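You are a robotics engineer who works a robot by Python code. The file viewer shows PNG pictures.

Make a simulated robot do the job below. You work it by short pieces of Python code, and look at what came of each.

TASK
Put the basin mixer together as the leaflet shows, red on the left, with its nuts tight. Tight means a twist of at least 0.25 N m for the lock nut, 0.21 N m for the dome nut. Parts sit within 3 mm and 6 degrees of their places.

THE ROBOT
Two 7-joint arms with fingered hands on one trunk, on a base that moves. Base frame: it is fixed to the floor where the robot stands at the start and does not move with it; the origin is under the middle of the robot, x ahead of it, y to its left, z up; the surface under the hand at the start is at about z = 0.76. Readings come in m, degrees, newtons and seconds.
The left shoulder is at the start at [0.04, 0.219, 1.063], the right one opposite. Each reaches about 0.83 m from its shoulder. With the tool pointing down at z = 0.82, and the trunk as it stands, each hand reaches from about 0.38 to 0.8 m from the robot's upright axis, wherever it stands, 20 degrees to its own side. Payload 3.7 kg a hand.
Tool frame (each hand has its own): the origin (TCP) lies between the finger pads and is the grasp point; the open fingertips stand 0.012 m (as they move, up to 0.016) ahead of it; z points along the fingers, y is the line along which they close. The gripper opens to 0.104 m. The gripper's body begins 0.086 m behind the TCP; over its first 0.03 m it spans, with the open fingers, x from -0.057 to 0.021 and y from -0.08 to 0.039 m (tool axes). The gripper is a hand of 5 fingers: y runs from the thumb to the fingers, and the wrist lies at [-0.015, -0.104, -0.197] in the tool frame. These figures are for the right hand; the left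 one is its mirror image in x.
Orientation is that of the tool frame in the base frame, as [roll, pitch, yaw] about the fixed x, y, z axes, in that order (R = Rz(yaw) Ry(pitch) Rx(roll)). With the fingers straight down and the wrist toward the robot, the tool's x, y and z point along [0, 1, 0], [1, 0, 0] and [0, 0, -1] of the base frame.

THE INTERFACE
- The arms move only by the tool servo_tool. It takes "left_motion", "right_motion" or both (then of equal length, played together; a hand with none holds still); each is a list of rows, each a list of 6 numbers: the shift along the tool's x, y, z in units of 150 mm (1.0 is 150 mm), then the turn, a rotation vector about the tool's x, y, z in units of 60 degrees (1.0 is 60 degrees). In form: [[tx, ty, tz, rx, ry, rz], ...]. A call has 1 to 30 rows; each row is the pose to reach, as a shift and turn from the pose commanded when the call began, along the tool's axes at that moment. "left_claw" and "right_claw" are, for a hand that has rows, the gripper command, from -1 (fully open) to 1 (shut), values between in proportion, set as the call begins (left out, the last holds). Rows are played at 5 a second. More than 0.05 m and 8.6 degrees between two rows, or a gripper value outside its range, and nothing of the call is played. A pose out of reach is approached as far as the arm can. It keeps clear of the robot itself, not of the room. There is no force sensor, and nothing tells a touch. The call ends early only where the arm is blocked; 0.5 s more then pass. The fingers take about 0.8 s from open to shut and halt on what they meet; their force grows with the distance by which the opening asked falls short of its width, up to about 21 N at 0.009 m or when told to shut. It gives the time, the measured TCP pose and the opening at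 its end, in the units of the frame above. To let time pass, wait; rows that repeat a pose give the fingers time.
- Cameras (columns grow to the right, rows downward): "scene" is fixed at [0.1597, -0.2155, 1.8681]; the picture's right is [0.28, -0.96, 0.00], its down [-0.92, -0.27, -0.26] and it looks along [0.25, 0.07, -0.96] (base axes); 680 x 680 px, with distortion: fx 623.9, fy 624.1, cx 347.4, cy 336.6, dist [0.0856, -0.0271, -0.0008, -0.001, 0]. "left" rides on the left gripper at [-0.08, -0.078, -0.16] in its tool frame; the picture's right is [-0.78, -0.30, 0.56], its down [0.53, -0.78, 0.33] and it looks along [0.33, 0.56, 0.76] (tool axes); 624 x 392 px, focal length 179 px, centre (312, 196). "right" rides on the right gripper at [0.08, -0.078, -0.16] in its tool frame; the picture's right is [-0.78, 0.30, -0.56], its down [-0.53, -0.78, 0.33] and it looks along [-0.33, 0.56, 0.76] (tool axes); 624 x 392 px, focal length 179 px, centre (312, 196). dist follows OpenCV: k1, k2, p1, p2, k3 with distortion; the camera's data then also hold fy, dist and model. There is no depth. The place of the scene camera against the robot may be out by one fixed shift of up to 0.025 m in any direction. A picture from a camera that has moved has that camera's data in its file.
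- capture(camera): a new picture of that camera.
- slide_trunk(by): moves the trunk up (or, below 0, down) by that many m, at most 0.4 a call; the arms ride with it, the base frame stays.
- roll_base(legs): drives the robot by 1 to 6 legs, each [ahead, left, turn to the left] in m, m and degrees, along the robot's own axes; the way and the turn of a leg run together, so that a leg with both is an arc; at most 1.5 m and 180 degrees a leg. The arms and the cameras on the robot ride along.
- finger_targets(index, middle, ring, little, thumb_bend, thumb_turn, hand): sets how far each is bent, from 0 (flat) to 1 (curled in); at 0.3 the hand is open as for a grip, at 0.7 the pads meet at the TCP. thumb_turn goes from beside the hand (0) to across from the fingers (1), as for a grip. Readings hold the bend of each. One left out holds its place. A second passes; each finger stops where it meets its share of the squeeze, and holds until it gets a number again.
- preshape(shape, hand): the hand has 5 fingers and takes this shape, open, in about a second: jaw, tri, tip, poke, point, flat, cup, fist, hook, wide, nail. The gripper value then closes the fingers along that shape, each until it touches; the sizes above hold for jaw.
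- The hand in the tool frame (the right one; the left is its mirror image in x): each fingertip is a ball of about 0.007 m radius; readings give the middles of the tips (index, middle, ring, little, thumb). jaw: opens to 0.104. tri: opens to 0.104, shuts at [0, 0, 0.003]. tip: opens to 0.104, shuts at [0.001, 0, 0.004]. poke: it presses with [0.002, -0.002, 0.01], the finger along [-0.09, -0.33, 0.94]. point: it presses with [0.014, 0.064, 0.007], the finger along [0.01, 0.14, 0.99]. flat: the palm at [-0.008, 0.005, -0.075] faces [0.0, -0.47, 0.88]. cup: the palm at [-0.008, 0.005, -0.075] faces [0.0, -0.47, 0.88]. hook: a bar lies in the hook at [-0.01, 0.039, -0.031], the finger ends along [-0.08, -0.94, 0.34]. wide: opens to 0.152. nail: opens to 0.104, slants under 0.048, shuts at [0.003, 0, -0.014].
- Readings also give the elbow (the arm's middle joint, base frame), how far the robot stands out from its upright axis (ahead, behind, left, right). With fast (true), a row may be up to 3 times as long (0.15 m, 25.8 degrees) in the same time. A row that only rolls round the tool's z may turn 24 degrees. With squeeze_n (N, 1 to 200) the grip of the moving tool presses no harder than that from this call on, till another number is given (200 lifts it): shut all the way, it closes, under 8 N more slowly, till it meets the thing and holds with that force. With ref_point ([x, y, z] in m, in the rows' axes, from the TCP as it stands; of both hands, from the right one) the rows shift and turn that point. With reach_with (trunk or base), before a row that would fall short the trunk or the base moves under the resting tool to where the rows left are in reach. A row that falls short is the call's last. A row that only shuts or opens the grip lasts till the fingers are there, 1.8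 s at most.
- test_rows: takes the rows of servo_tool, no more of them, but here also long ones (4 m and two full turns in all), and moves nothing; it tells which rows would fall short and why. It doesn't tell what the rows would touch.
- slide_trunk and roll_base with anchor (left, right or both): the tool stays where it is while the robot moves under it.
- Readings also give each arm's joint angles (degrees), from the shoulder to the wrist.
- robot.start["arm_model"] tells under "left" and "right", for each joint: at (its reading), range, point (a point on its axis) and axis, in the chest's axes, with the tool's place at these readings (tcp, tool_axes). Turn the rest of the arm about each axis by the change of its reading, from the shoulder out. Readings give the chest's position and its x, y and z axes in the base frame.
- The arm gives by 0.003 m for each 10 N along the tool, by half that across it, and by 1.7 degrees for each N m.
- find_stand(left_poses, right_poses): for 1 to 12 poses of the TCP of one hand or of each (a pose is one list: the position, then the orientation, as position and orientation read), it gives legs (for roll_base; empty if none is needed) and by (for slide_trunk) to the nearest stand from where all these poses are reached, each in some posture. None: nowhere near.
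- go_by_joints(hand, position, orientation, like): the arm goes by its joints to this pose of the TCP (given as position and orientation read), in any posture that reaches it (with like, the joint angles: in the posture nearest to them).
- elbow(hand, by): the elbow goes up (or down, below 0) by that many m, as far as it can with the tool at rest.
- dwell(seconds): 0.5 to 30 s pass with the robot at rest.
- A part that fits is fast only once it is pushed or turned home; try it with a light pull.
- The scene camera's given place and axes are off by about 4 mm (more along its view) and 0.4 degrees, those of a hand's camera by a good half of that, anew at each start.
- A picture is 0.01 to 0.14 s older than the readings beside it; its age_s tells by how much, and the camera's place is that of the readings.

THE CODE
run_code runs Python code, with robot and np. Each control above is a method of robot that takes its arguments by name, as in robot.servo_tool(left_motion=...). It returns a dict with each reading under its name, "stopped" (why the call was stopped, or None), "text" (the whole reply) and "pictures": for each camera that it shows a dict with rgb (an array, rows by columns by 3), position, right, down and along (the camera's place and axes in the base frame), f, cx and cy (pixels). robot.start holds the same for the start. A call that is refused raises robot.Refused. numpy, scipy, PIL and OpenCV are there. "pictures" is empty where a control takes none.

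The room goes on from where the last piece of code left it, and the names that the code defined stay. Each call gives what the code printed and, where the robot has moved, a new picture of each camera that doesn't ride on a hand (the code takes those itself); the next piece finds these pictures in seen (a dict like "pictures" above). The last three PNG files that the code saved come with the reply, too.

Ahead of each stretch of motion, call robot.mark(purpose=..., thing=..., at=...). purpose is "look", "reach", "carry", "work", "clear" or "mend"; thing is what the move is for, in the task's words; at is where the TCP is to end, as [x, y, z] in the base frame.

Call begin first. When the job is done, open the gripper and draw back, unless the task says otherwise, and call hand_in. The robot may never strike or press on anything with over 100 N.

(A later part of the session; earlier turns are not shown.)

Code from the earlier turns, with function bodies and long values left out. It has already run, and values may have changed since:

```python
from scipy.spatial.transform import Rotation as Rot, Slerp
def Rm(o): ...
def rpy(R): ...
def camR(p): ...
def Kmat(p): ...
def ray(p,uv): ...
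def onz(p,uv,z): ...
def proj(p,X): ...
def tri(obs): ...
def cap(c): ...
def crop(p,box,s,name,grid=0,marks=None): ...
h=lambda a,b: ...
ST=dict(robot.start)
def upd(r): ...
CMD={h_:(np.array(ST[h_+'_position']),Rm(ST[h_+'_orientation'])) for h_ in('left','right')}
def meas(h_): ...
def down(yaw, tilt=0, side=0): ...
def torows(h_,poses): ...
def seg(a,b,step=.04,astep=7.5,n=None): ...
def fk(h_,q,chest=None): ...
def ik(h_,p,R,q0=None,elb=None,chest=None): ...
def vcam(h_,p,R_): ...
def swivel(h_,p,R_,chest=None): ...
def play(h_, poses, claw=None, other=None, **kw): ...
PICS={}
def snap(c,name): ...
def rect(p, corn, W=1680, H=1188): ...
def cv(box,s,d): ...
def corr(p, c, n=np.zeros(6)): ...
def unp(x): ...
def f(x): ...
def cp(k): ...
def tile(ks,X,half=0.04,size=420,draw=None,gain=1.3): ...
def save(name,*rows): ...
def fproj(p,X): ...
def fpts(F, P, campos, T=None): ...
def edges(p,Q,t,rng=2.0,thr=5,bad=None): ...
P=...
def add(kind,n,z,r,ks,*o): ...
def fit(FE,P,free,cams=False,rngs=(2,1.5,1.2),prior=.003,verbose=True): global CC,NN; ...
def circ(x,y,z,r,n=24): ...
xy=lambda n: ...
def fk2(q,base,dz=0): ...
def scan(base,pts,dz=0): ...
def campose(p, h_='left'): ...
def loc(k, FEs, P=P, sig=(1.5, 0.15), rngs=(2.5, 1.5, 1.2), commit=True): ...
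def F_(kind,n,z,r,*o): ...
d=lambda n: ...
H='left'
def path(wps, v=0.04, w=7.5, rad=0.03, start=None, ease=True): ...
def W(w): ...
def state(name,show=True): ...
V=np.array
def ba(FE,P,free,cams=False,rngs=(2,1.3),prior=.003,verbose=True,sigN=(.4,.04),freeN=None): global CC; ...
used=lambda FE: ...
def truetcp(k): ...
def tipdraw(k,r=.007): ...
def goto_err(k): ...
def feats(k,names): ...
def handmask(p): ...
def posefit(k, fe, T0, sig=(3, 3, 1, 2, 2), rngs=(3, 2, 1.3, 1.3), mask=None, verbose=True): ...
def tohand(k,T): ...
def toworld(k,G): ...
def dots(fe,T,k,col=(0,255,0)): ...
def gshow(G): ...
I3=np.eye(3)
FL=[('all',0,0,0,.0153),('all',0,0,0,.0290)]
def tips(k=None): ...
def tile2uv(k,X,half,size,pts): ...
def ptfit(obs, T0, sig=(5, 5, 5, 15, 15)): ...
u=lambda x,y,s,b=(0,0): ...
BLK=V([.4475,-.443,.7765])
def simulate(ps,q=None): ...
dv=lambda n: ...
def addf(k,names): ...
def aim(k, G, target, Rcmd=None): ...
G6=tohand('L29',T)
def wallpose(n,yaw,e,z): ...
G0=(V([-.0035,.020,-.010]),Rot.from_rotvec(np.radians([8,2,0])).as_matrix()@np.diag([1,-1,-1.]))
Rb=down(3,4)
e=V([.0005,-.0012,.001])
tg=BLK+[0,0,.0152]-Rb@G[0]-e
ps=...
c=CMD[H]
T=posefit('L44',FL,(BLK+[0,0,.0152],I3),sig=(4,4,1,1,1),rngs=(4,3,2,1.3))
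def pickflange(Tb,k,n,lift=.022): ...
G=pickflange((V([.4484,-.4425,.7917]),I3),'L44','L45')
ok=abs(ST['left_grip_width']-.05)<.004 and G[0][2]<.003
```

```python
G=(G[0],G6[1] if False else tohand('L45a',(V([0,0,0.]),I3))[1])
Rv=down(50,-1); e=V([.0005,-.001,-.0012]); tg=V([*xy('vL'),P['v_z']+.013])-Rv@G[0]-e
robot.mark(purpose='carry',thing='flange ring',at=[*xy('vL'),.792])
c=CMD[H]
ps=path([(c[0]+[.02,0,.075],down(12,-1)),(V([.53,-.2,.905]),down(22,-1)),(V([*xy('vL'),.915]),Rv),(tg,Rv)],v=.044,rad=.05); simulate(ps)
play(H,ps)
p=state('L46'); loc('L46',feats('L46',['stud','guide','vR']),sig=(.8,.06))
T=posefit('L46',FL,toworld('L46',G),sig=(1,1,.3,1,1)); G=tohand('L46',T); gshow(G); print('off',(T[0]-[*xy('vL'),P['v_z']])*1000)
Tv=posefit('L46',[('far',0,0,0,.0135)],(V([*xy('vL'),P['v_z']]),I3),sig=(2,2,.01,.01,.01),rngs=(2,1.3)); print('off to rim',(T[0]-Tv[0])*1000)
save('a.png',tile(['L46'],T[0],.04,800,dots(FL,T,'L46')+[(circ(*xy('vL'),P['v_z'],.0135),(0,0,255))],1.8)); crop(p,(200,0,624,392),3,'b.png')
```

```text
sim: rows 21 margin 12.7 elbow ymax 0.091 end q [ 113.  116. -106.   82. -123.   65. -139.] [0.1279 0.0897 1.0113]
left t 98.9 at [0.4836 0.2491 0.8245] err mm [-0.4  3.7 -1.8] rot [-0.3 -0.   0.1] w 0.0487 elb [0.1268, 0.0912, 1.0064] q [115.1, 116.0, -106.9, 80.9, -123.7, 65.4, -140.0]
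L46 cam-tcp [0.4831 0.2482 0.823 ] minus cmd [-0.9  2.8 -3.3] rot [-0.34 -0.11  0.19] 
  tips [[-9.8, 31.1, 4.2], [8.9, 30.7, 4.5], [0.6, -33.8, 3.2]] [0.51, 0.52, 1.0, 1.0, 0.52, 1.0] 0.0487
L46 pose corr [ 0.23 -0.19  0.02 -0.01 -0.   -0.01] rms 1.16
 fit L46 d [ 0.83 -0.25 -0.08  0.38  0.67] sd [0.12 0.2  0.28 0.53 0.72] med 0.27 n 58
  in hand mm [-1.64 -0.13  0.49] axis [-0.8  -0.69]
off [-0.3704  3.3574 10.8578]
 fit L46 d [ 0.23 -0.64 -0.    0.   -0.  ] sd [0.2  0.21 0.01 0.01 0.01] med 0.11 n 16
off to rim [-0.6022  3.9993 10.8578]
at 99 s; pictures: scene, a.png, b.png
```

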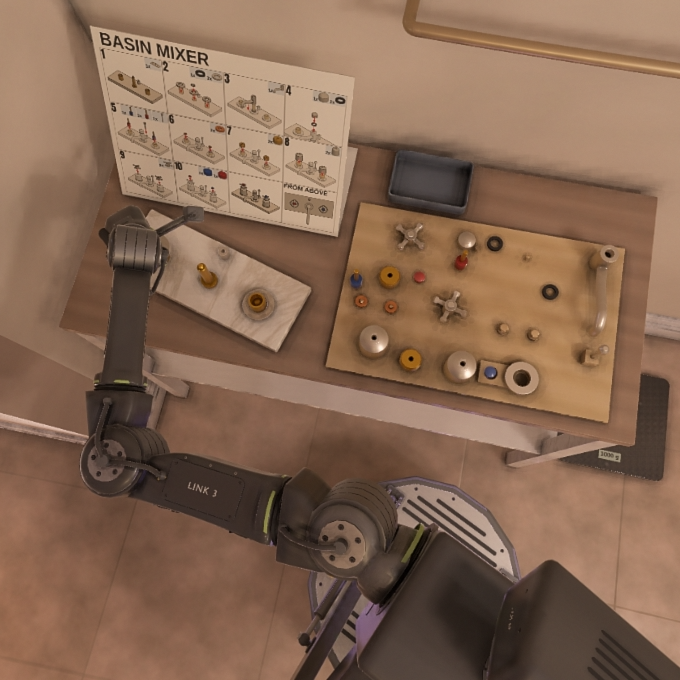

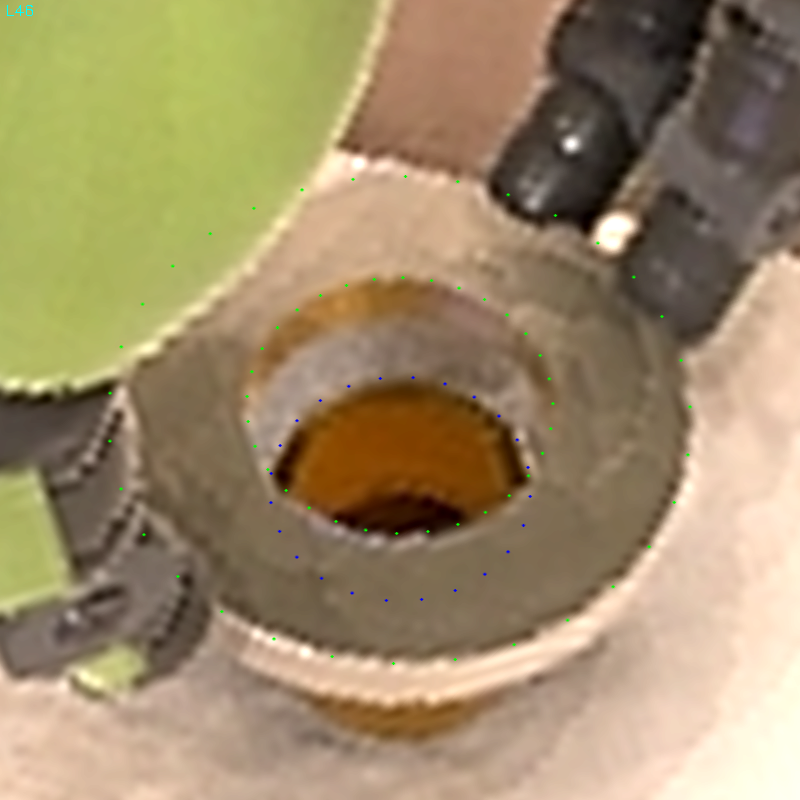

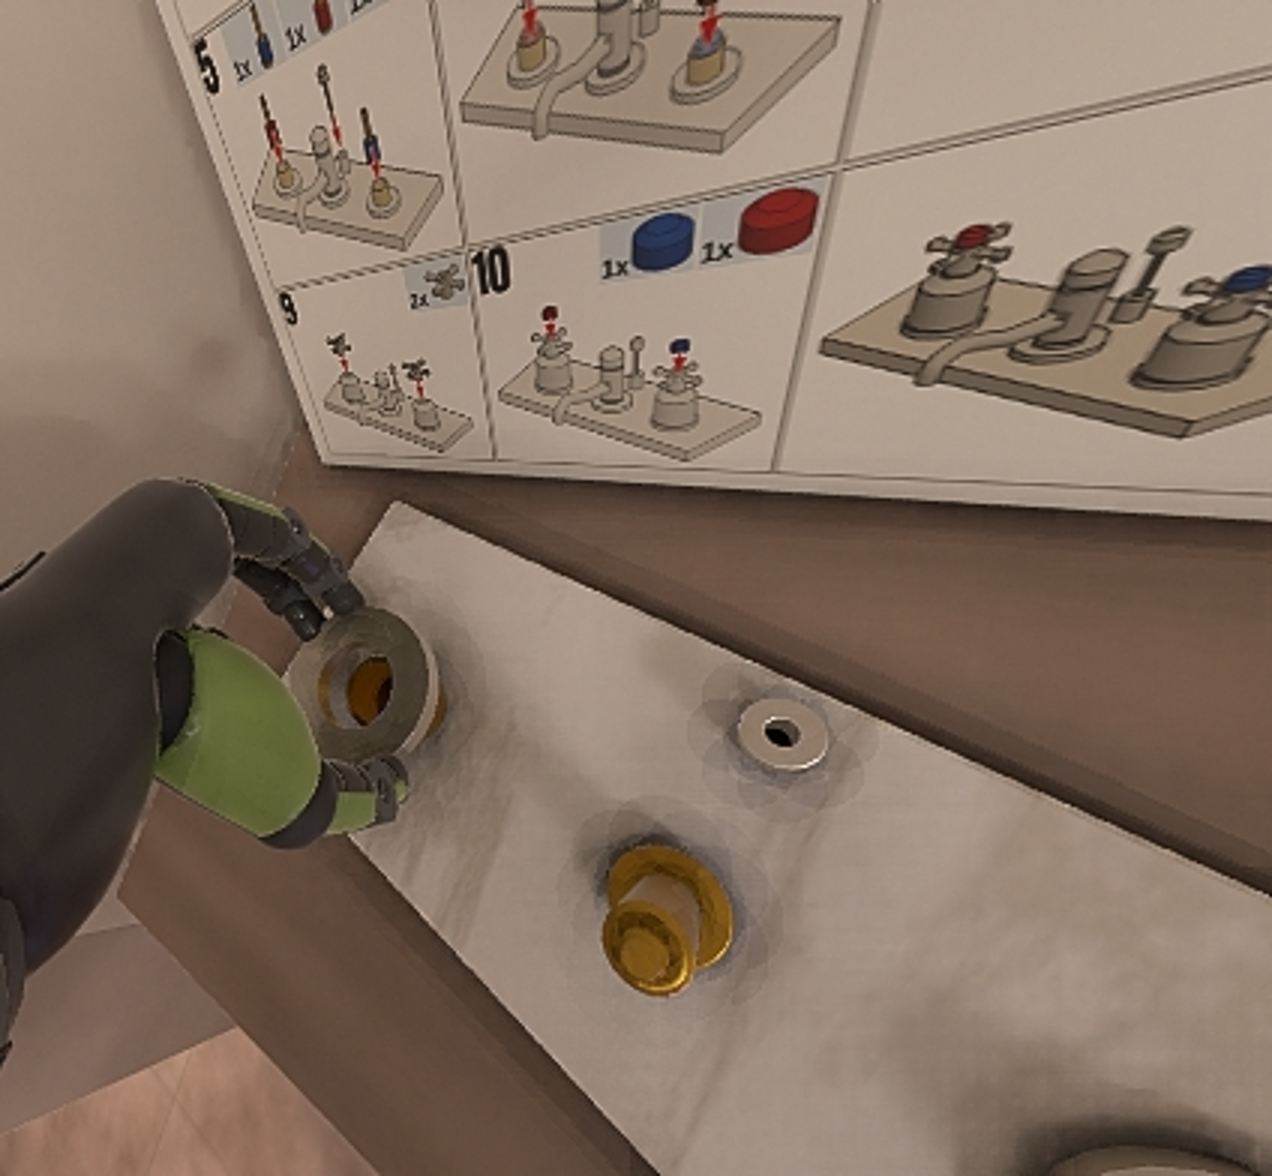

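```python
def nudge(d,rows=1):
    c=CMD[H]; return play(H,[(c[0]+np.array(d)*(i+1)/rows,c[1]) for i in range(rows)])
def floff(k,n,G,fs):
    state(k,False); loc(k,feats(k,fs),sig=(.8,.06))
    T=posefit(k,FL,toworld(k,G),sig=(1,1,.3,1,1)); gshow(tohand(k,T)); o=T[0]-[*xy(n),P['v_z']]
    return T,o
nudge([.0005,-.0037,-.001])
T,o=floff('L47','vL',G,['guide','stud']); Tv=posefit('L47',[('far',0,0,0,.0135)],(V([*xy('vL'),P['v_z']]),I3),sig=(2,2,.01,.01,.01),rngs=(2,1.3)); o2=T[0]-Tv[0]; print(o*1000,o2*1000)
o=(o+o2)/2
if np.hypot(*o[:2])<.0012:
    c=CMD[H]; play(H,[(c[0]-o*[1,1,0]+[0,0,-z],c[1]) for z in(.002,.005,.008,.012)])
    T,o=floff('L48','vL',G,['guide','stud']); print(o*1000)
    if o[2]<.002:
        c=CMD[H]; play(H,path([(c[0]+[0,0,-(T[0][2]-.7895)],c[1])],v=.007)); T,o=floff('L49','vL',G,['guide','stud']); print(T[0])
k=list(PICS)[-1]; save('a.png',tile([k],T[0],.045,700,None,1.6))
```

```text
left t 100.1 at [0.4841 0.243  0.8238] err mm [-0.4  1.3 -1.5] rot [-0.2 -0.1  0.1] w 0.0492 elb [0.129, 0.0887, 1.0074] q [114.8, 116.1, -107.0, 82.0, -124.0, 65.6, -138.8]
L47 pose corr [ 0.09 -0.38 -0.02 -0.01 -0.   -0.  ] rms 1.38
 fit L47 d [ 0.33 -0.44 -0.11 -0.17  0.31] sd [0.13 0.2  0.28 0.5  0.71] med 0.14 n 57
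  in hand mm [-2.17 -0.26  0.6 ] axis [-0.93 -0.36]
 fit L47 d [-0.33  0.65  0.    0.    0.  ] sd [0.21 0.23 0.01 0.01 0.01] med 0.07 n 16
[ 1.207  -2.7586 12.3334] [ 1.5351 -3.4075 12.3334]
at 100 s; pictures: scene, a.png
```

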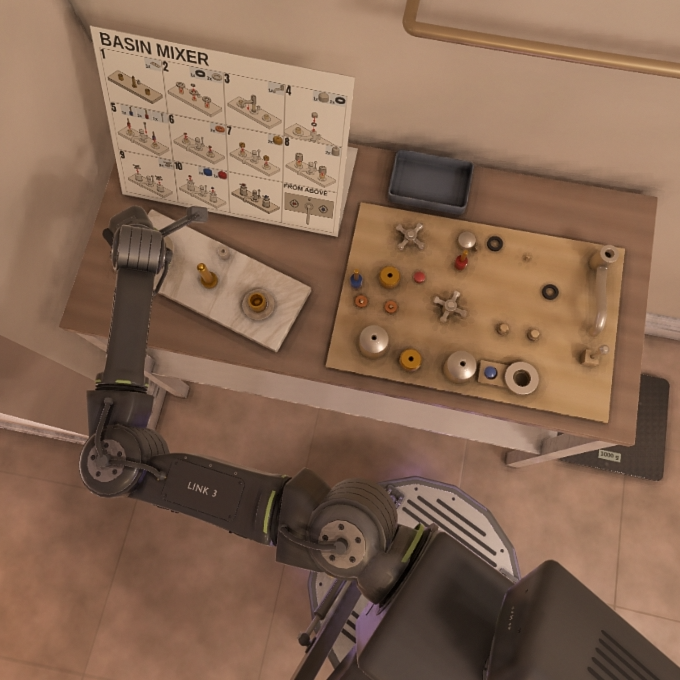

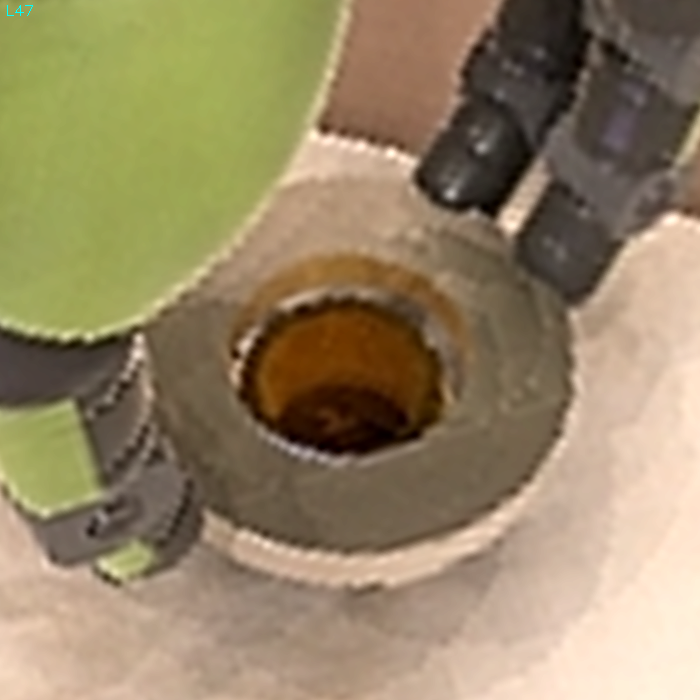

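```python
G=tohand('L47',T)
c=CMD[H]; d_=V([-.0014,.0029,-.001]); play(H,[(c[0]+d_,c[1])]*2)
T,o=floff('L48','vL',G,['guide','stud']); G=tohand('L48',T); Tv=posefit('L48',[('far',0,0,0,.0135)],(V([*xy('vL'),P['v_z']]),I3),sig=(2,2,.01,.01,.01),rngs=(2,1.3)); o2=T[0]-Tv[0]; print(o*1000,o2*1000)
o=(o+o2)/2
if np.hypot(*o[:2])<.0015:
    c=CMD[H]; play(H,[(c[0]-o*[1,1,0]+[0,0,-z],c[1]) for z in(.002,.005,.008,.012)])
    T,o=floff('L49','vL',G,['guide','stud']); print(o*1000)
    if o[2]<.002:
        c=CMD[H]; play(H,path([(c[0]+[0,0,-(T[0][2]-.7905)],c[1])],v=.007)); T,o=floff('L50','vL',G,['guide','stud']); print(T[0])
k=list(PICS)[-1]; save('a.png',tile([k],T[0],.045,700,None,1.6))
```

```text
left t 100.7 at [0.4827 0.2443 0.8231] err mm [-0.4 -0.3 -1.2] rot [-0.3 -0.   0.2] w 0.0492 elb [0.1279, 0.087, 1.0107] q [114.7, 116.2, -106.9, 81.7, -123.7, 65.3, -139.3]
L48 pose corr [-0.09  0.07 -0.05 -0.    0.   -0.  ] rms 1.24
 fit L48 d [-0.05 -0.01 -0.06  0.12  0.25] sd [0.12 0.2  0.28 0.52 0.72] med 0.19 n 57
  in hand mm [-2.13 -0.3   0.66] axis [-1.19 -0.29]
 fit L48 d [ 0.41 -0.57 -0.   -0.    0.  ] sd [0.22 0.21 0.01 0.01 0.01] med 0.07 n 16
[-0.0583 -0.2059  9.5519] [-0.4721  0.3664  9.5519]
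left t 101.8 at [0.4833 0.2457 0.8118] err mm [-0.1  1.2 -0.5] rot [-0.3 -0.   0.2] w 0.0492 elb [0.1279, 0.087, 1.0107] q [114.4, 116.2, -109.0, 81.5, -123.8, 63.2, -138.1]
L49 pose corr [-1.35  0.17 -0.08 -0.    0.   -0.01] rms 1.74
 fit L49 d [ 0.14  0.1  -0.17 -0.09  0.48] sd [0.12 0.2  0.28 0.55 0.72] med 0.23 n 57
  in hand mm [-2.17 -0.12  0.83] axis [-1.5   0.09]
[-0.0177 -0.8101 -1.4781]
left t 103.1 at [0.4832 0.2451 0.7928] err mm [-0.2  0.6  0.2] rot [-0.1 -0.1  0.2] w 0.0492 elb [0.1254, 0.0854, 1.0044] q [113.9, 116.4, -111.5, 81.3, -124.1, 60.5, -136.5]
L50 pose corr [ 0.19  0.54 -0.07  0.01 -0.    0.  ] rms 1.57
 fit L50 d [0.3  1.54 0.06 0.43 0.2 ] sd [0.14 0.23 0.29 0.62 0.81] med 0.32 n 46
  in hand mm [-1.38  1.08  0.57] axis [-1.62 -0.49]
[0.4851 0.2437 0.7904]
at 103 s; pictures: scene, a.png
```

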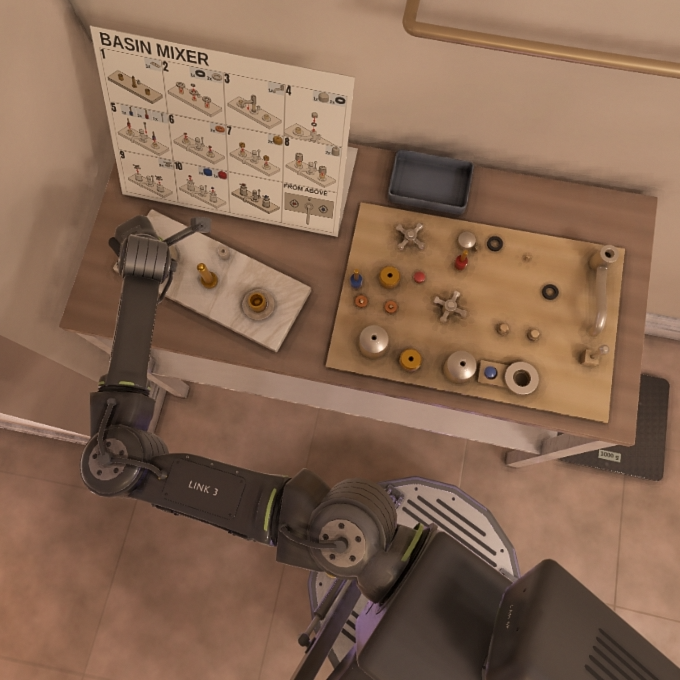

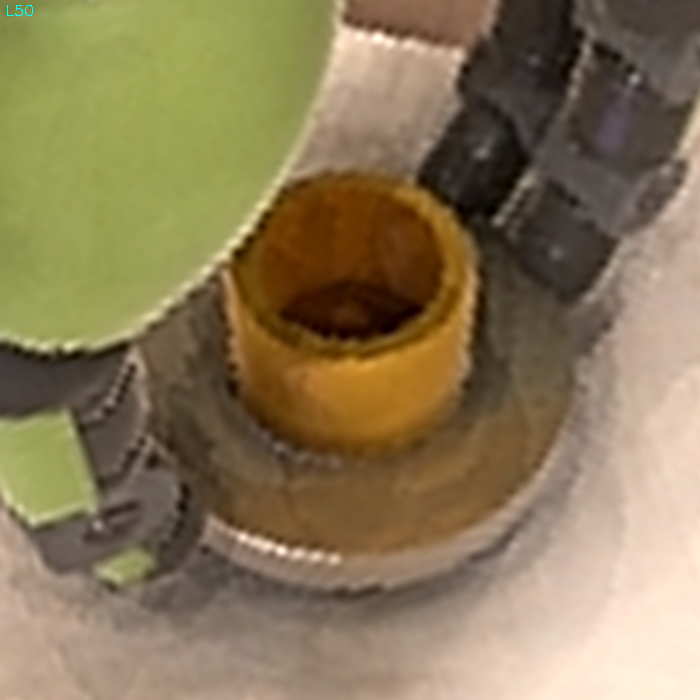

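```python
robot.mark(purpose='clear',thing='flange ring',at=list(CMD[H][0]+[0,0,.1]))
c=CMD[H]; play(H,[c],claw=W(.074))
robot.mark(purpose='reach',thing='flange ring',at=[.447,-.443,.785])
e=V([.001,-.001,.001]); tg=V([.447,-.443,.812])-e
ps=path([(c[0]+[0,0,.125],c[1]),(V([.53,-.18,.91]),down(22)),(tg+[0,0,.08],down(12,-1)),(tg,down(12,-1))],v=.044,rad=.05); simulate(ps)
play(H,ps+[ps[-1]])
p=state('L51'); loc('L51',feats('L51',['oB','spout']),sig=(.8,.06))
Tb=posefit('L51',FL,(BLK+[0,0,.0078],I3),sig=(4,4,.3,.3,.3),rngs=(4,3,2,1.3)); print(Tb[0])
S51=snap('scene','S51')
sd=lambda:[circ(*xy('stud'),.7805,.0145),(circ(*xy('stud'),.788,.0145),(255,0,0)),(circ(*xy('stud'),.847,.0076),(0,0,255)),(circ(*xy('stud'),.861,.004),(255,255,255))]
save('a.png',tile(['L46','L50','L26','L21'],[*xy('stud'),.825],.045,420,sd()),tile(['L46','L50','L26','S51'],[*xy('guide'),.80],.02,420,[circ(*xy('guide'),P['g_z'],.003),circ(*xy('guide'),P['g_z'],.009)]),tile(['S51'],[*xy('stud'),.79],.16,840)[210:630])
```

```text
left t 104.4 at [0.4825 0.2435 0.7929] err mm [-0.9 -1.   0.3] rot [-0.1 -0.1  0.2] w 0.0784 elb [0.1254, 0.0854, 1.0044] q [113.9, 116.3, -111.6, 81.2, -124.0, 60.4, -136.5]
sim: rows 22 margin 10.3 elbow ymax 0.093 end q [  94.   30. -105.  125. -123.  100.  -52.] [ 0.4456 -0.181   1.0762]
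left t 109.8 at [ 0.4457 -0.4429  0.8129] err mm [-0.3 -0.9  1.9] rot [ 0.1 -0.1  0.2] w 0.076 elb [0.4444, -0.1868, 1.0974] q [98.3, 29.6, -109.1, 126.2, -121.1, 96.8, -49.9]
L51 cam-tcp [ 0.4471 -0.4424  0.8119] minus cmd [ 1.1 -0.4  0.9] rot [ 0.1  -0.05  0.21] 
  tips [[-9.0, 43.8, 4.0], [9.1, 43.9, 3.9], [-0.4, -45.9, 3.0]] [0.41, 0.42, 0.95, 0.96, 0.4, 0.99] 0.076
L51 pose corr [-0.11 -2.1  -0.06 -0.    0.01 -0.01] rms 1.2
 fit L51 d [-0.    0.07 -0.02 -0.02  0.01] sd [0.15 0.19 0.28 0.28 0.28] med 0.19 n 62
[ 0.4475 -0.4429  0.7843]
at 110 s; pictures: scene, a.png
```

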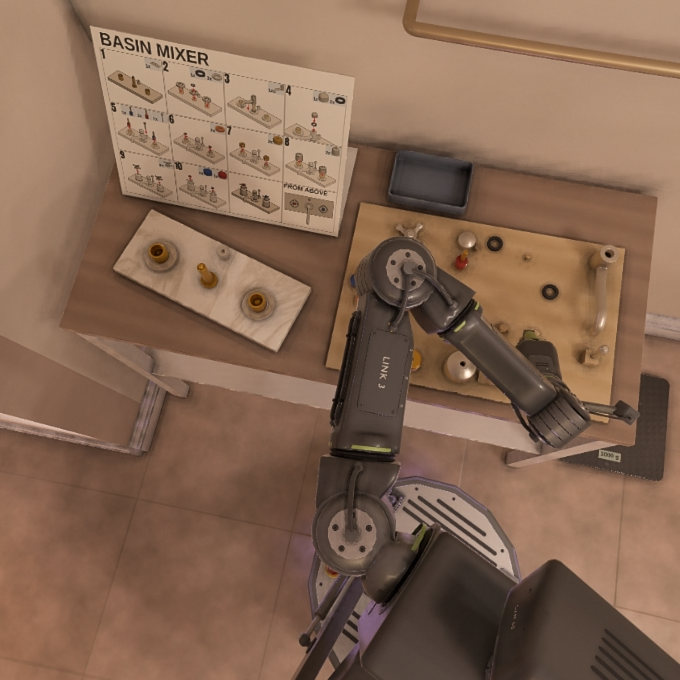

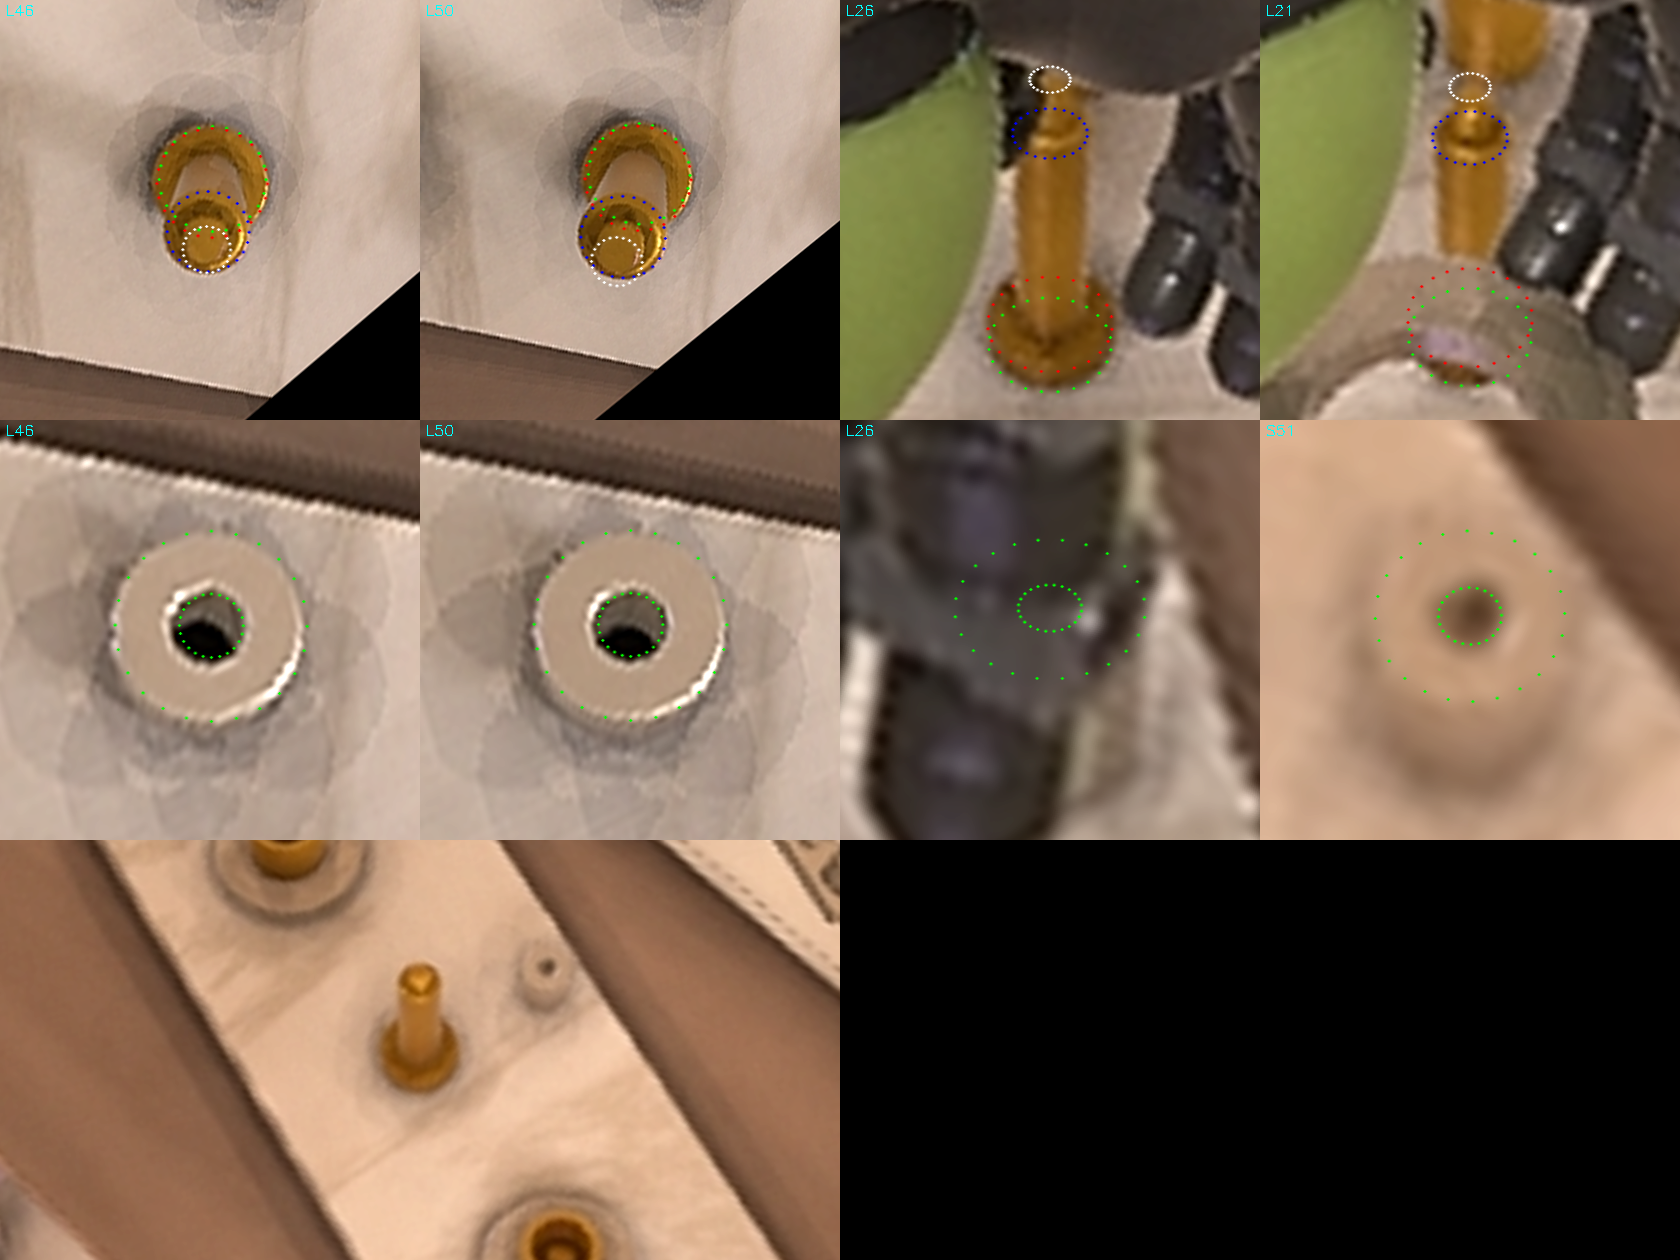

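```python
def pickflange2(Tb,k,n,lift=.022):
    e,Re=goto_err(k); Rg=down(12,-1); tg=Tb[0]+[0,0,.0003]-e*[1,1,0]
    play(H,path([(tg,Re.T@Rg)],v=.014,w=6))
    play(H,[CMD[H]],claw=1,squeeze_n=10)
    state(n+'a'); loc(n+'a',feats(n,['oB','spout']),sig=(.8,.06))
    T=posefit(n+'a',FL,Tb,sig=(3,3,.4,.5,.5)); G6=tohand(n+'a',T); gshow(G6); return G6
G=pickflange2(Tb,'L51','L52')
if abs(ST['left_grip_width']-.051)<.004 and G[0][2]<.002:
    robot.mark(purpose='carry',thing='flange ring',at=[*xy('stud'),.792])
    Rv=down(45,-1); e=V([0,.001,-.002]); tg=V([*xy('stud'),.882])-Rv@G[0]-e
    c=CMD[H]
    ps=[(c[0]+[0,0,.004],c[1])]; ps+=path([(c[0]+[.0,0,.03],c[1]),(c[0]+[.03,.02,.10],down(12,-1)),(V([.53,-.2,.905]),down(22,-1)),(V([*xy('stud'),.905]),Rv),(tg,Rv)],v=.044,rad=.04,start=ps[0])
    play(H,ps+[ps[-1]])
    p=state('L53'); loc('L53',feats('L53',['vR','guide','wA','nutA']),sig=(.8,.06))
    T=posefit('L53',FL,toworld('L53',G),sig=(1.5,1.5,.4,1,1)); G=tohand('L53',T); gshow(G); print('off',(T[0]-[*xy('stud'),.86])*1000)
    save('a.png',tile(['L53'],T[0]-[0,0,.03],.07,900,dots(FL,T,'L53')+sd(),1.6))
```

```text
left t 111.0 at [ 0.4457 -0.4408  0.7876] err mm [-0.8 -0.4  3. ] rot [ 0.2 -0.1  0.4] w 0.076 elb [0.4475, -0.1887, 1.0797] q [95.4, 29.3, -111.7, 125.4, -125.1, 95.4, -48.5]
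left t 112.5 at [ 0.4459 -0.4404  0.7878] err mm [-0.6 -0.   3.2] rot [ 0.2 -0.1  0.4] w 0.0521 elb [0.448, -0.1879, 1.0795] q [95.4, 29.4, -111.7, 125.5, -125.1, 95.3, -48.6]
L52a cam-tcp [ 0.4467 -0.4414  0.7858] minus cmd [ 0.3 -1.1  1.2] rot [ 0.   -0.12  0.43] 
  tips [[-9.3, 30.9, 3.9], [9.1, 31.2, 3.6], [0.4, -37.0, 3.8]] [0.51, 0.51, 0.96, 0.96, 0.48, 1.0] 0.0521
L52a pose corr [ 0.2  -0.55  0.7  -0.   -0.01 -0.01] rms 0.68
 fit L52a d [-1.81 -0.15 -0.32 -0.35  0.23] sd [0.18 0.23 0.36 0.42 0.43] med 0.28 n 57
  in hand mm [-0.77 -1.45  2.55] axis [ 0.2  -0.63]
at 113 s; pictures: scene
```

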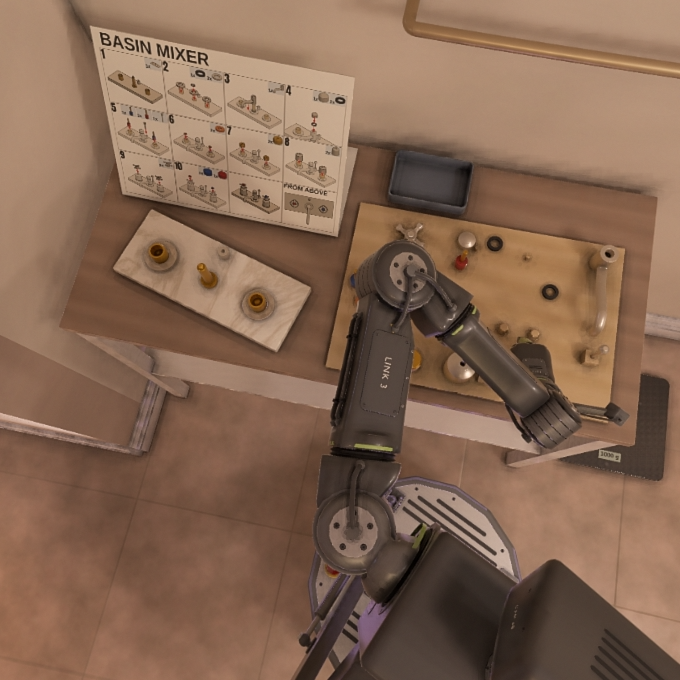

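```python
robot.mark(purpose='mend',thing='flange ring',at=[.446,-.442,.784])
c=CMD[H]; play(H,[c,(c[0]+[0,0,-.0027],c[1]),(c[0]+[0,0,-.0027],c[1])],claw=W(.067))
play(H,[CMD[H]],claw=1,squeeze_n=10)
state('L52b'); loc('L52b',feats('',['oB','spout']),sig=(.8,.06))
T=posefit('L52b',FL,(Tb[0]+[-.0015,0,0],I3),sig=(3,3,.4,.5,.5)); G=tohand('L52b',T); gshow(G)
if abs(ST['left_grip_width']-.051)<.004 and G[0][2]<.0016:
    robot.mark(purpose='carry',thing='flange ring',at=[*xy('stud'),.792])
    Rv=down(45,-1); e=V([0,.001,-.002]); tg=V([*xy('stud'),.882])-Rv@G[0]-e
    c=CMD[H]
    ps=[(c[0]+[0,0,.004],c[1])]; ps+=path([(c[0]+[.0,0,.03],c[1]),(c[0]+[.03,.02,.10],down(12,-1)),(V([.53,-.2,.905]),down(22,-1)),(V([*xy('stud'),.905]),Rv),(tg,Rv)],v=.044,rad=.04,start=ps[0])
    play(H,ps+[ps[-1]])
    p=state('L53'); loc('L53',feats('L53',['vR','guide','wA','nutA']),sig=(.8,.06))
    T=posefit('L53',FL,toworld('L53',G),sig=(1.5,1.5,.4,1,1)); G=tohand('L53',T); gshow(G); print('off',(T[0]-[*xy('stud'),.86])*1000)
    save('a.png',tile(['L53'],T[0]-[0,0,.03],.07,900,dots(FL,T,'L53')+sd(),1.6))
```

```text
left t 113.9 at [ 0.4467 -0.4393  0.7843] err mm [0.2 1.1 2.4] rot [ 0.2 -0.1  0.4] w 0.0672 elb [0.4472, -0.187, 1.0792] q [95.0, 29.3, -112.0, 125.3, -125.7, 95.2, -48.5]
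left t 115.2 at [ 0.4465 -0.4395  0.7846] err mm [0.  0.9 2.7] rot [ 0.2 -0.1  0.4] w 0.0513 elb [0.4472, -0.187, 1.0792] q [95.1, 29.3, -112.0, 125.3, -125.6, 95.2, -48.5]
L52b cam-tcp [ 0.4478 -0.44    0.782 ] minus cmd [1.3 0.4 0.1] rot [ 0.22 -0.12  0.39] 
  tips [[-9.1, 31.2, 3.9], [8.7, 30.7, 4.0], [-0.1, -36.4, 2.9]] [0.51, 0.52, 0.96, 0.97, 0.49, 1.0] 0.0513
L52b pose corr [-0.18 -1.69  1.17 -0.01 -0.01 -0.01] rms 1.24
 fit L52b d [ 0.36  0.38 -0.12 -0.28  0.19] sd [0.18 0.23 0.36 0.41 0.42] med 0.2 n 56
  in hand mm [-0.56 -1.45 -0.94] axis [ 0.33 -0.66]
left t 120.3 at [0.4654 0.1449 0.8815] err mm [-0.5  1.7 -1.5] rot [-0.1 -0.3 -0.1] w 0.0 elb [0.1053, 0.0822, 0.9881] q [118.6, 121.4, -98.8, 106.5, -126.3, 84.3, -134.1]
L53 cam-tcp [0.4666 0.144  0.8813] minus cmd [ 0.7  0.8 -1.7] rot [-0.12 -0.17 -0.13] 
  tips [[-8.7, 2.0, 4.0], [8.7, 1.0, 2.7], [0.2, -3.3, 2.2]] [0.7, 0.71, 1.0, 1.0, 0.71, 1.0] 0.0
L53 pose corr [-0.55 -0.56  0.07 -0.01  0.01  0.  ] rms 0.38
 fit L53 d [ 1.31  0.57  0.22  0.85 -0.01] sd [0.22 0.34 0.38 0.83 0.89] med 0.64 n 36
  in hand mm [-1.08 -0.12 -1.18] axis [-0.27 -1.27]
off [ 1.4035 -0.1497 22.5683]
at 120 s; pictures: scene, a.png
```

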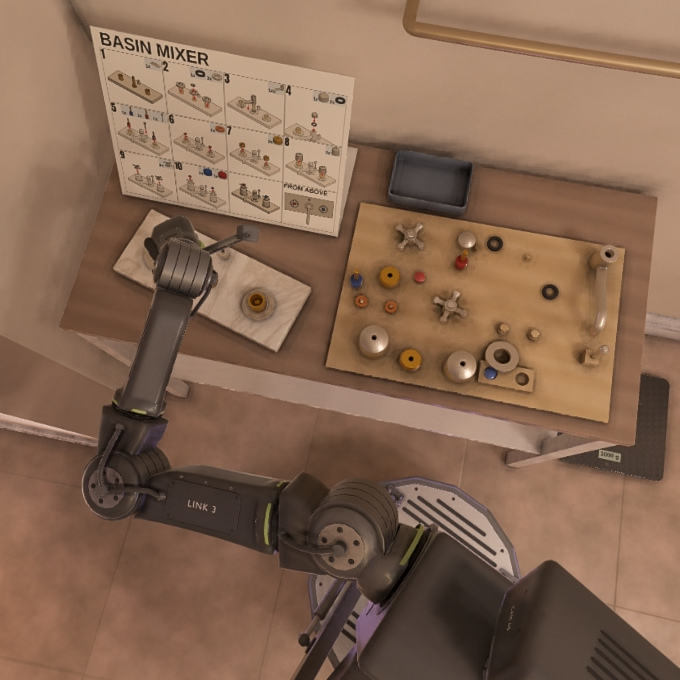

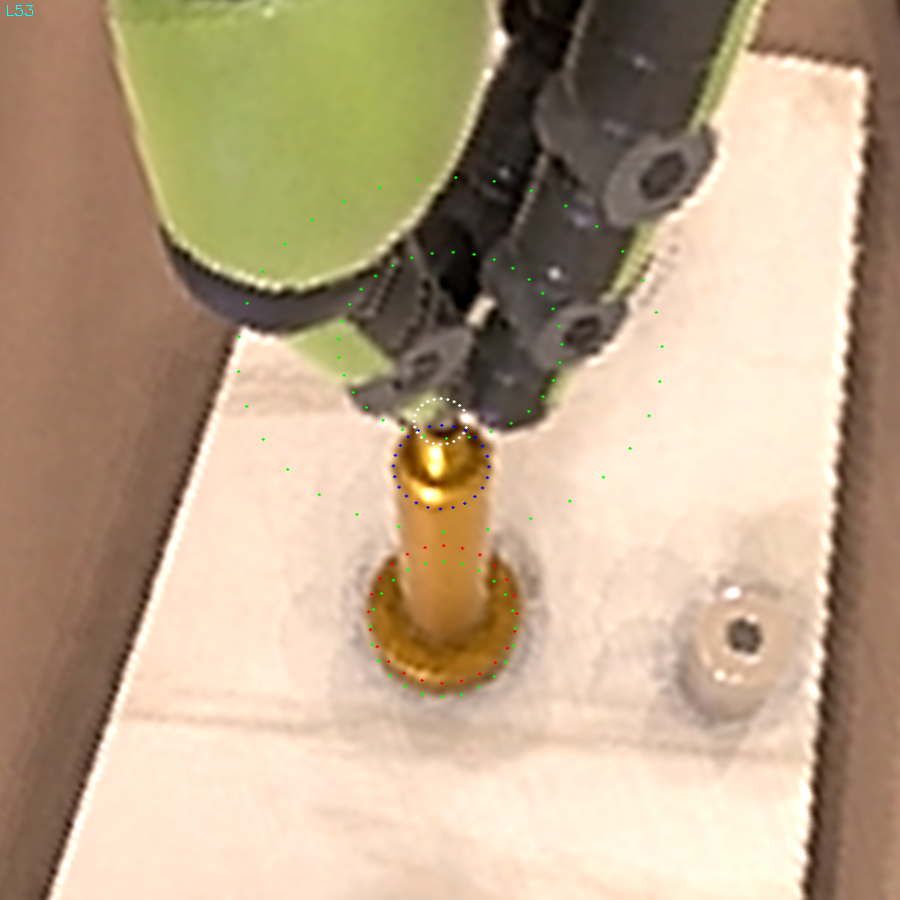

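```python
S53=snap('scene','S53'); R53=snap('right','R53'); loc('R53',feats('',['oB','spout']),sig=(1.5,.15))
X=onz(cp('S53'),(502,355),.78); print(X)
save('a.png',tile(['S53','R53'],X,.07,800))
```

```text
R53 pose corr [-0.48 -0.31 -0.3  -0.04  0.1  -0.  ] rms 0.85
[ 0.4785 -0.4026  0.78  ]
at 120 s; pictures: a.png
```

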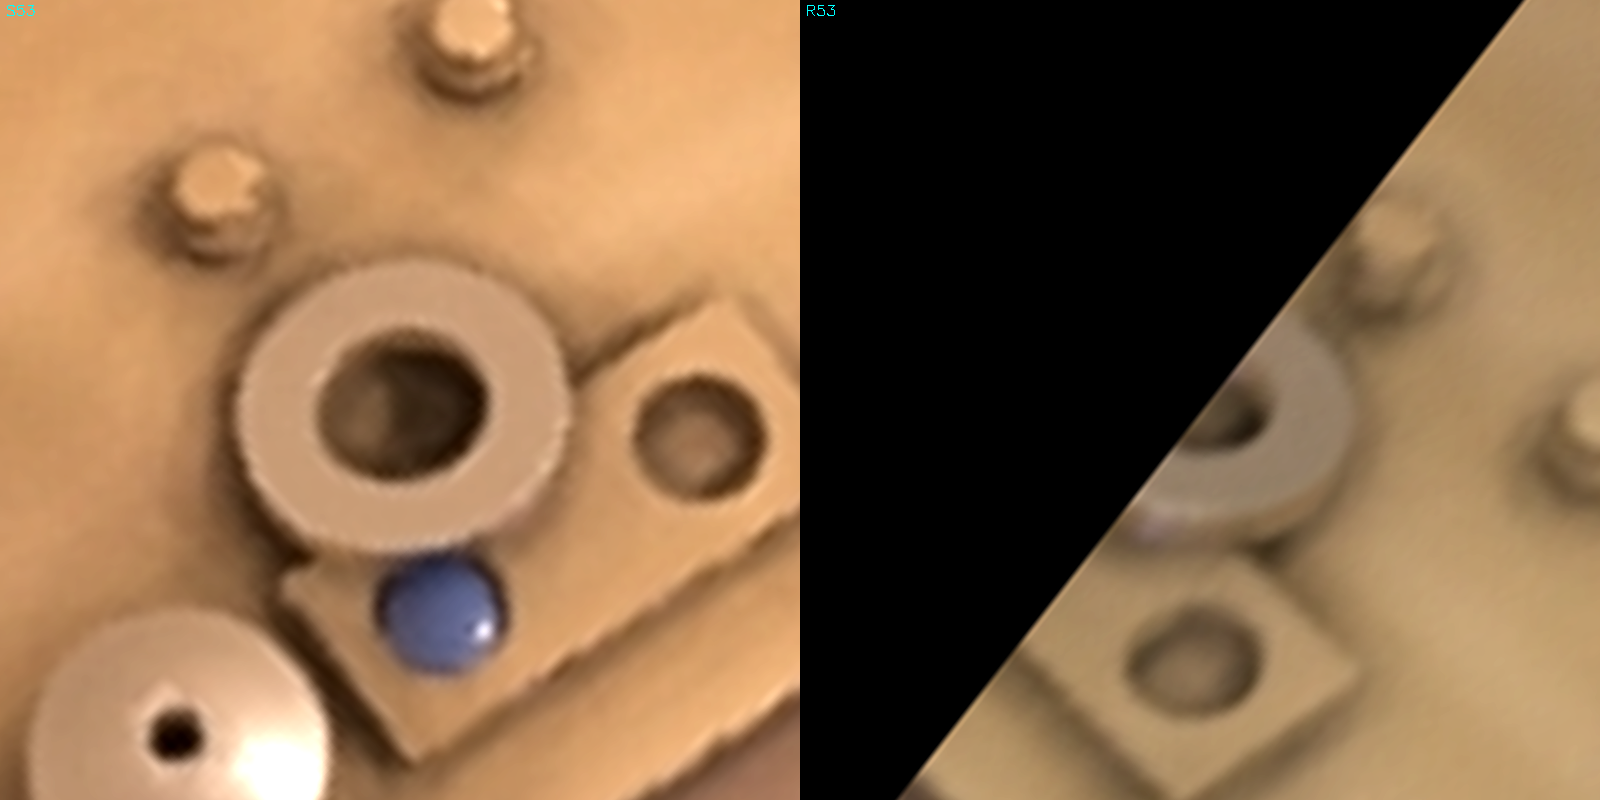

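```python
R0_=Rot.from_rotvec(np.radians([-1,12,0])).as_matrix()
Tl=posefit('S53',FL,(V([.4785,-.4026,.782]),R0_),sig=(3,3,1,4,4)); print(Tl[0],np.degrees(Tl[1][:2,2]))
robot.mark(purpose='mend',thing='flange ring',at=[.458,-.414,.772])
upd(robot.preshape(shape='nail',hand='left'))
Rg=down(25,-6); tg=Tl[0]-Rg[:,1]*.0237-Rg@V([-.0025,-.0015,-.0145])+[0,0,.03]
c=CMD[H]
ps=path([(c[0]+[0.01,-.03,.02],c[1]),(V([.53,-.18,.905]),down(25)),(tg+[0,0,.08],Rg),(tg,Rg)],v=.044,rad=.05); simulate(ps)
play(H,ps+[ps[-1]],claw=W(.024),squeeze_n=200)
p=state('L54'); loc('L54',feats('',['oB','spout']),sig=(.8,.06))
Tl=posefit('L54',FL,Tl,sig=(1,1,1,2,2)); print(Tl[0],np.degrees(Tl[1][:2,2]))
save('a.png',tile(['L54'],Tl[0],.07,900,dots(FL,Tl,'L54')+tipdraw('L54'),1.6))
```

```text
fit S53 d [-1.83  0.61 -0.04  0.03 -0.48] sd [0.33 0.23 0.99 1.33 0.88] med 0.13 n 64
[ 0.4767 -0.402   0.782 ] [11.4432  0.9681]
sim: rows 16 margin 12.5 elbow ymax 0.091 end q [  97.   35. -109.  124. -116.   96.  -45.] [ 0.4411 -0.1575  1.0873]
left t 125.8 at [ 0.4544 -0.4102  0.8004] err mm [ 0.2 -0.5  0.5] rot [-0.4  0.1  0.1] w 0.0249 elb [0.443, -0.1598, 1.1002] q [98.2, 34.7, -111.0, 124.3, -115.7, 94.5, -43.7]
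L54 cam-tcp [ 0.454  -0.4114  0.7996] minus cmd [-0.2 -1.7 -0.3] rot [-0.34  0.18  0.12] 
  tips [[-1.7, 20.3, -14.4], [8.9, -4.0, -47.8], [-1.9, -20.4, -14.8]] [0.71, 0.93, 0.95, 0.96, 0.5, 1.0] 0.0249
L54 pose corr [ 0.51 -0.42  0.24 -0.   -0.01 -0.01] rms 0.38
 fit L54 d [ 0.59  0.25 -0.14  0.37  0.4 ] sd [0.2  0.39 0.68 0.78 0.71] med 0.17 n 58
[ 0.4773 -0.4017  0.7818] [11.8315  0.608 ]
at 126 s; pictures: scene, a.png
```

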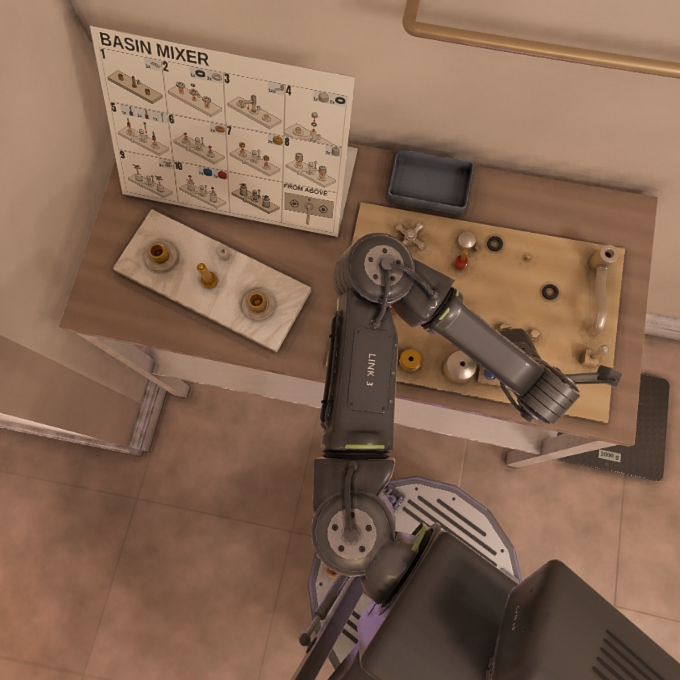

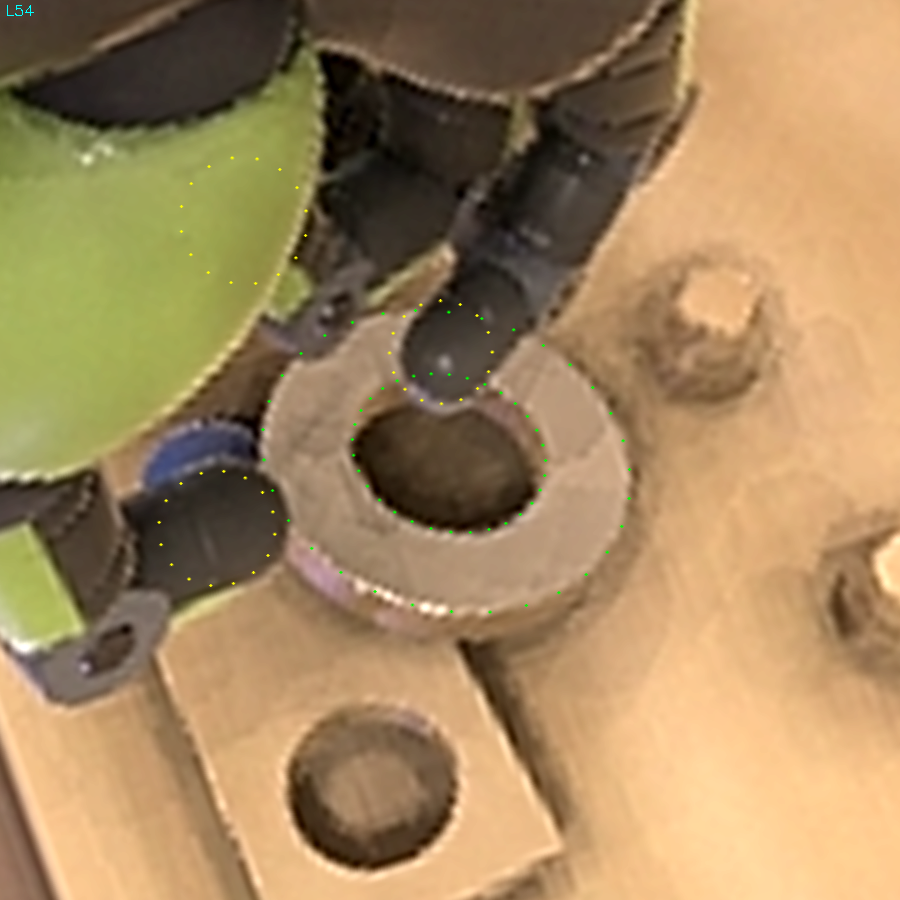

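```python
e,Re=goto_err('L54'); n_=Tl[1][:,2]
Rg=down(25,-7); yv=Rg[:,1]-n_*(Rg[:,1]@n_); yv/=np.linalg.norm(yv)
tg=Tl[0]-yv*.0237-n_*.0022-Rg@V([-.0025,-.0005,-.0145])-e
play(H,path([(tg+[0,0,.01],Rg),(tg,Rg)],v=.011)); state('L55')
play(H,[CMD[H]],claw=1,squeeze_n=7); state('L56'); loc('L56',feats('',['oB','spout']),sig=(.8,.06))
T=posefit('L56',FL,Tl,sig=(2,2,1,2,2)); G=tohand('L56',T); gshow(G)
c=CMD[H]; play(H,[(c[0]+[0,0,z],c[1]) for z in(.003,.008,.014,.020)])
state('L57'); T=posefit('L57',FL,toworld('L57',G),sig=(2,2,2,5,5),rngs=(3,2,1.3)); G=tohand('L57',T); gshow(G); print(T[0],np.degrees(T[1][:2,2]))
save('a.png',tile(['L56','L57'],T[0]+[-.015,0,0],.06,800,dots(FL,T,'L57'),1.6))
```

```text
left t 127.3 at [ 0.4532 -0.4096  0.7715] err mm [-0.1 -1.8  1.7] rot [-0.1 -0.3  0.1] w 0.025 elb [0.442, -0.1591, 1.0808] q [94.8, 34.7, -113.2, 123.1, -119.6, 92.3, -43.0]
L55 cam-tcp [ 0.4548 -0.4088  0.7713] minus cmd [ 1.6 -1.   1.5] rot [-0.1  -0.2   0.09] 
  tips [[-1.7, 20.3, -14.4], [8.9, -4.0, -47.8], [-1.9, -20.4, -14.8]] [0.71, 0.93, 0.95, 0.96, 0.5, 1.0] 0.025
left t 128.6 at [ 0.4531 -0.406   0.7706] err mm [-0.2  1.8  0.8] rot [-0.2  0.   0.1] w 0.0089 elb [0.4421, -0.1569, 1.0799] q [94.7, 34.8, -113.2, 123.0, -119.5, 92.1, -43.2]
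L56 cam-tcp [ 0.4545 -0.4076  0.7705] minus cmd [1.2 0.3 0.7] rot [-0.13  0.09  0.13] 
  tips [[-3.5, 10.6, -13.7], [9.0, -2.6, -49.9], [-3.1, -14.3, -14.9]] [0.74, 0.95, 0.96, 0.97, 0.5, 1.0] 0.0089
L56 pose corr [-0.22 -1.1  -0.63 -0.01  0.01 -0.  ] rms 0.62
 fit L56 d [-0.46 -1.13  0.48  3.42  1.16] sd [0.25 0.45 0.71 0.87 0.8 ] med 0.39 n 53
  in hand mm [ -4.32  21.15 -15.15] axis [-8.06  3.56]
left t 129.9 at [ 0.4538 -0.4075  0.7911] err mm [0.5 0.3 1.3] rot [-0.3 -0.   0.1] w 0.0072 elb [0.4411, -0.1542, 1.091] q [97.0, 35.6, -111.4, 124.2, -116.6, 93.5, -44.3]
L57 cam-tcp [ 0.4539 -0.4068  0.7905] minus cmd [0.6 1.  0.7] rot [-0.19  0.08  0.08] 
  tips [[-3.1, 10.2, -12.9], [8.9, -2.9, -56.3], [-2.4, -14.1, -14.7]] [0.74, 0.99, 1.0, 1.0, 0.5, 1.0] 0.0072
 fit L57 d [-0.02 -1.25 -0.73 -1.57  4.86] sd [0.29 0.6  0.96 0.87 0.79] med 0.37 n 54
  in hand mm [ -5.45  20.7  -14.36] axis [-8.67  8.55]
[ 0.4764 -0.4023  0.8022] [17.6193 -1.1797]
at 130 s; pictures: scene, a.png
```

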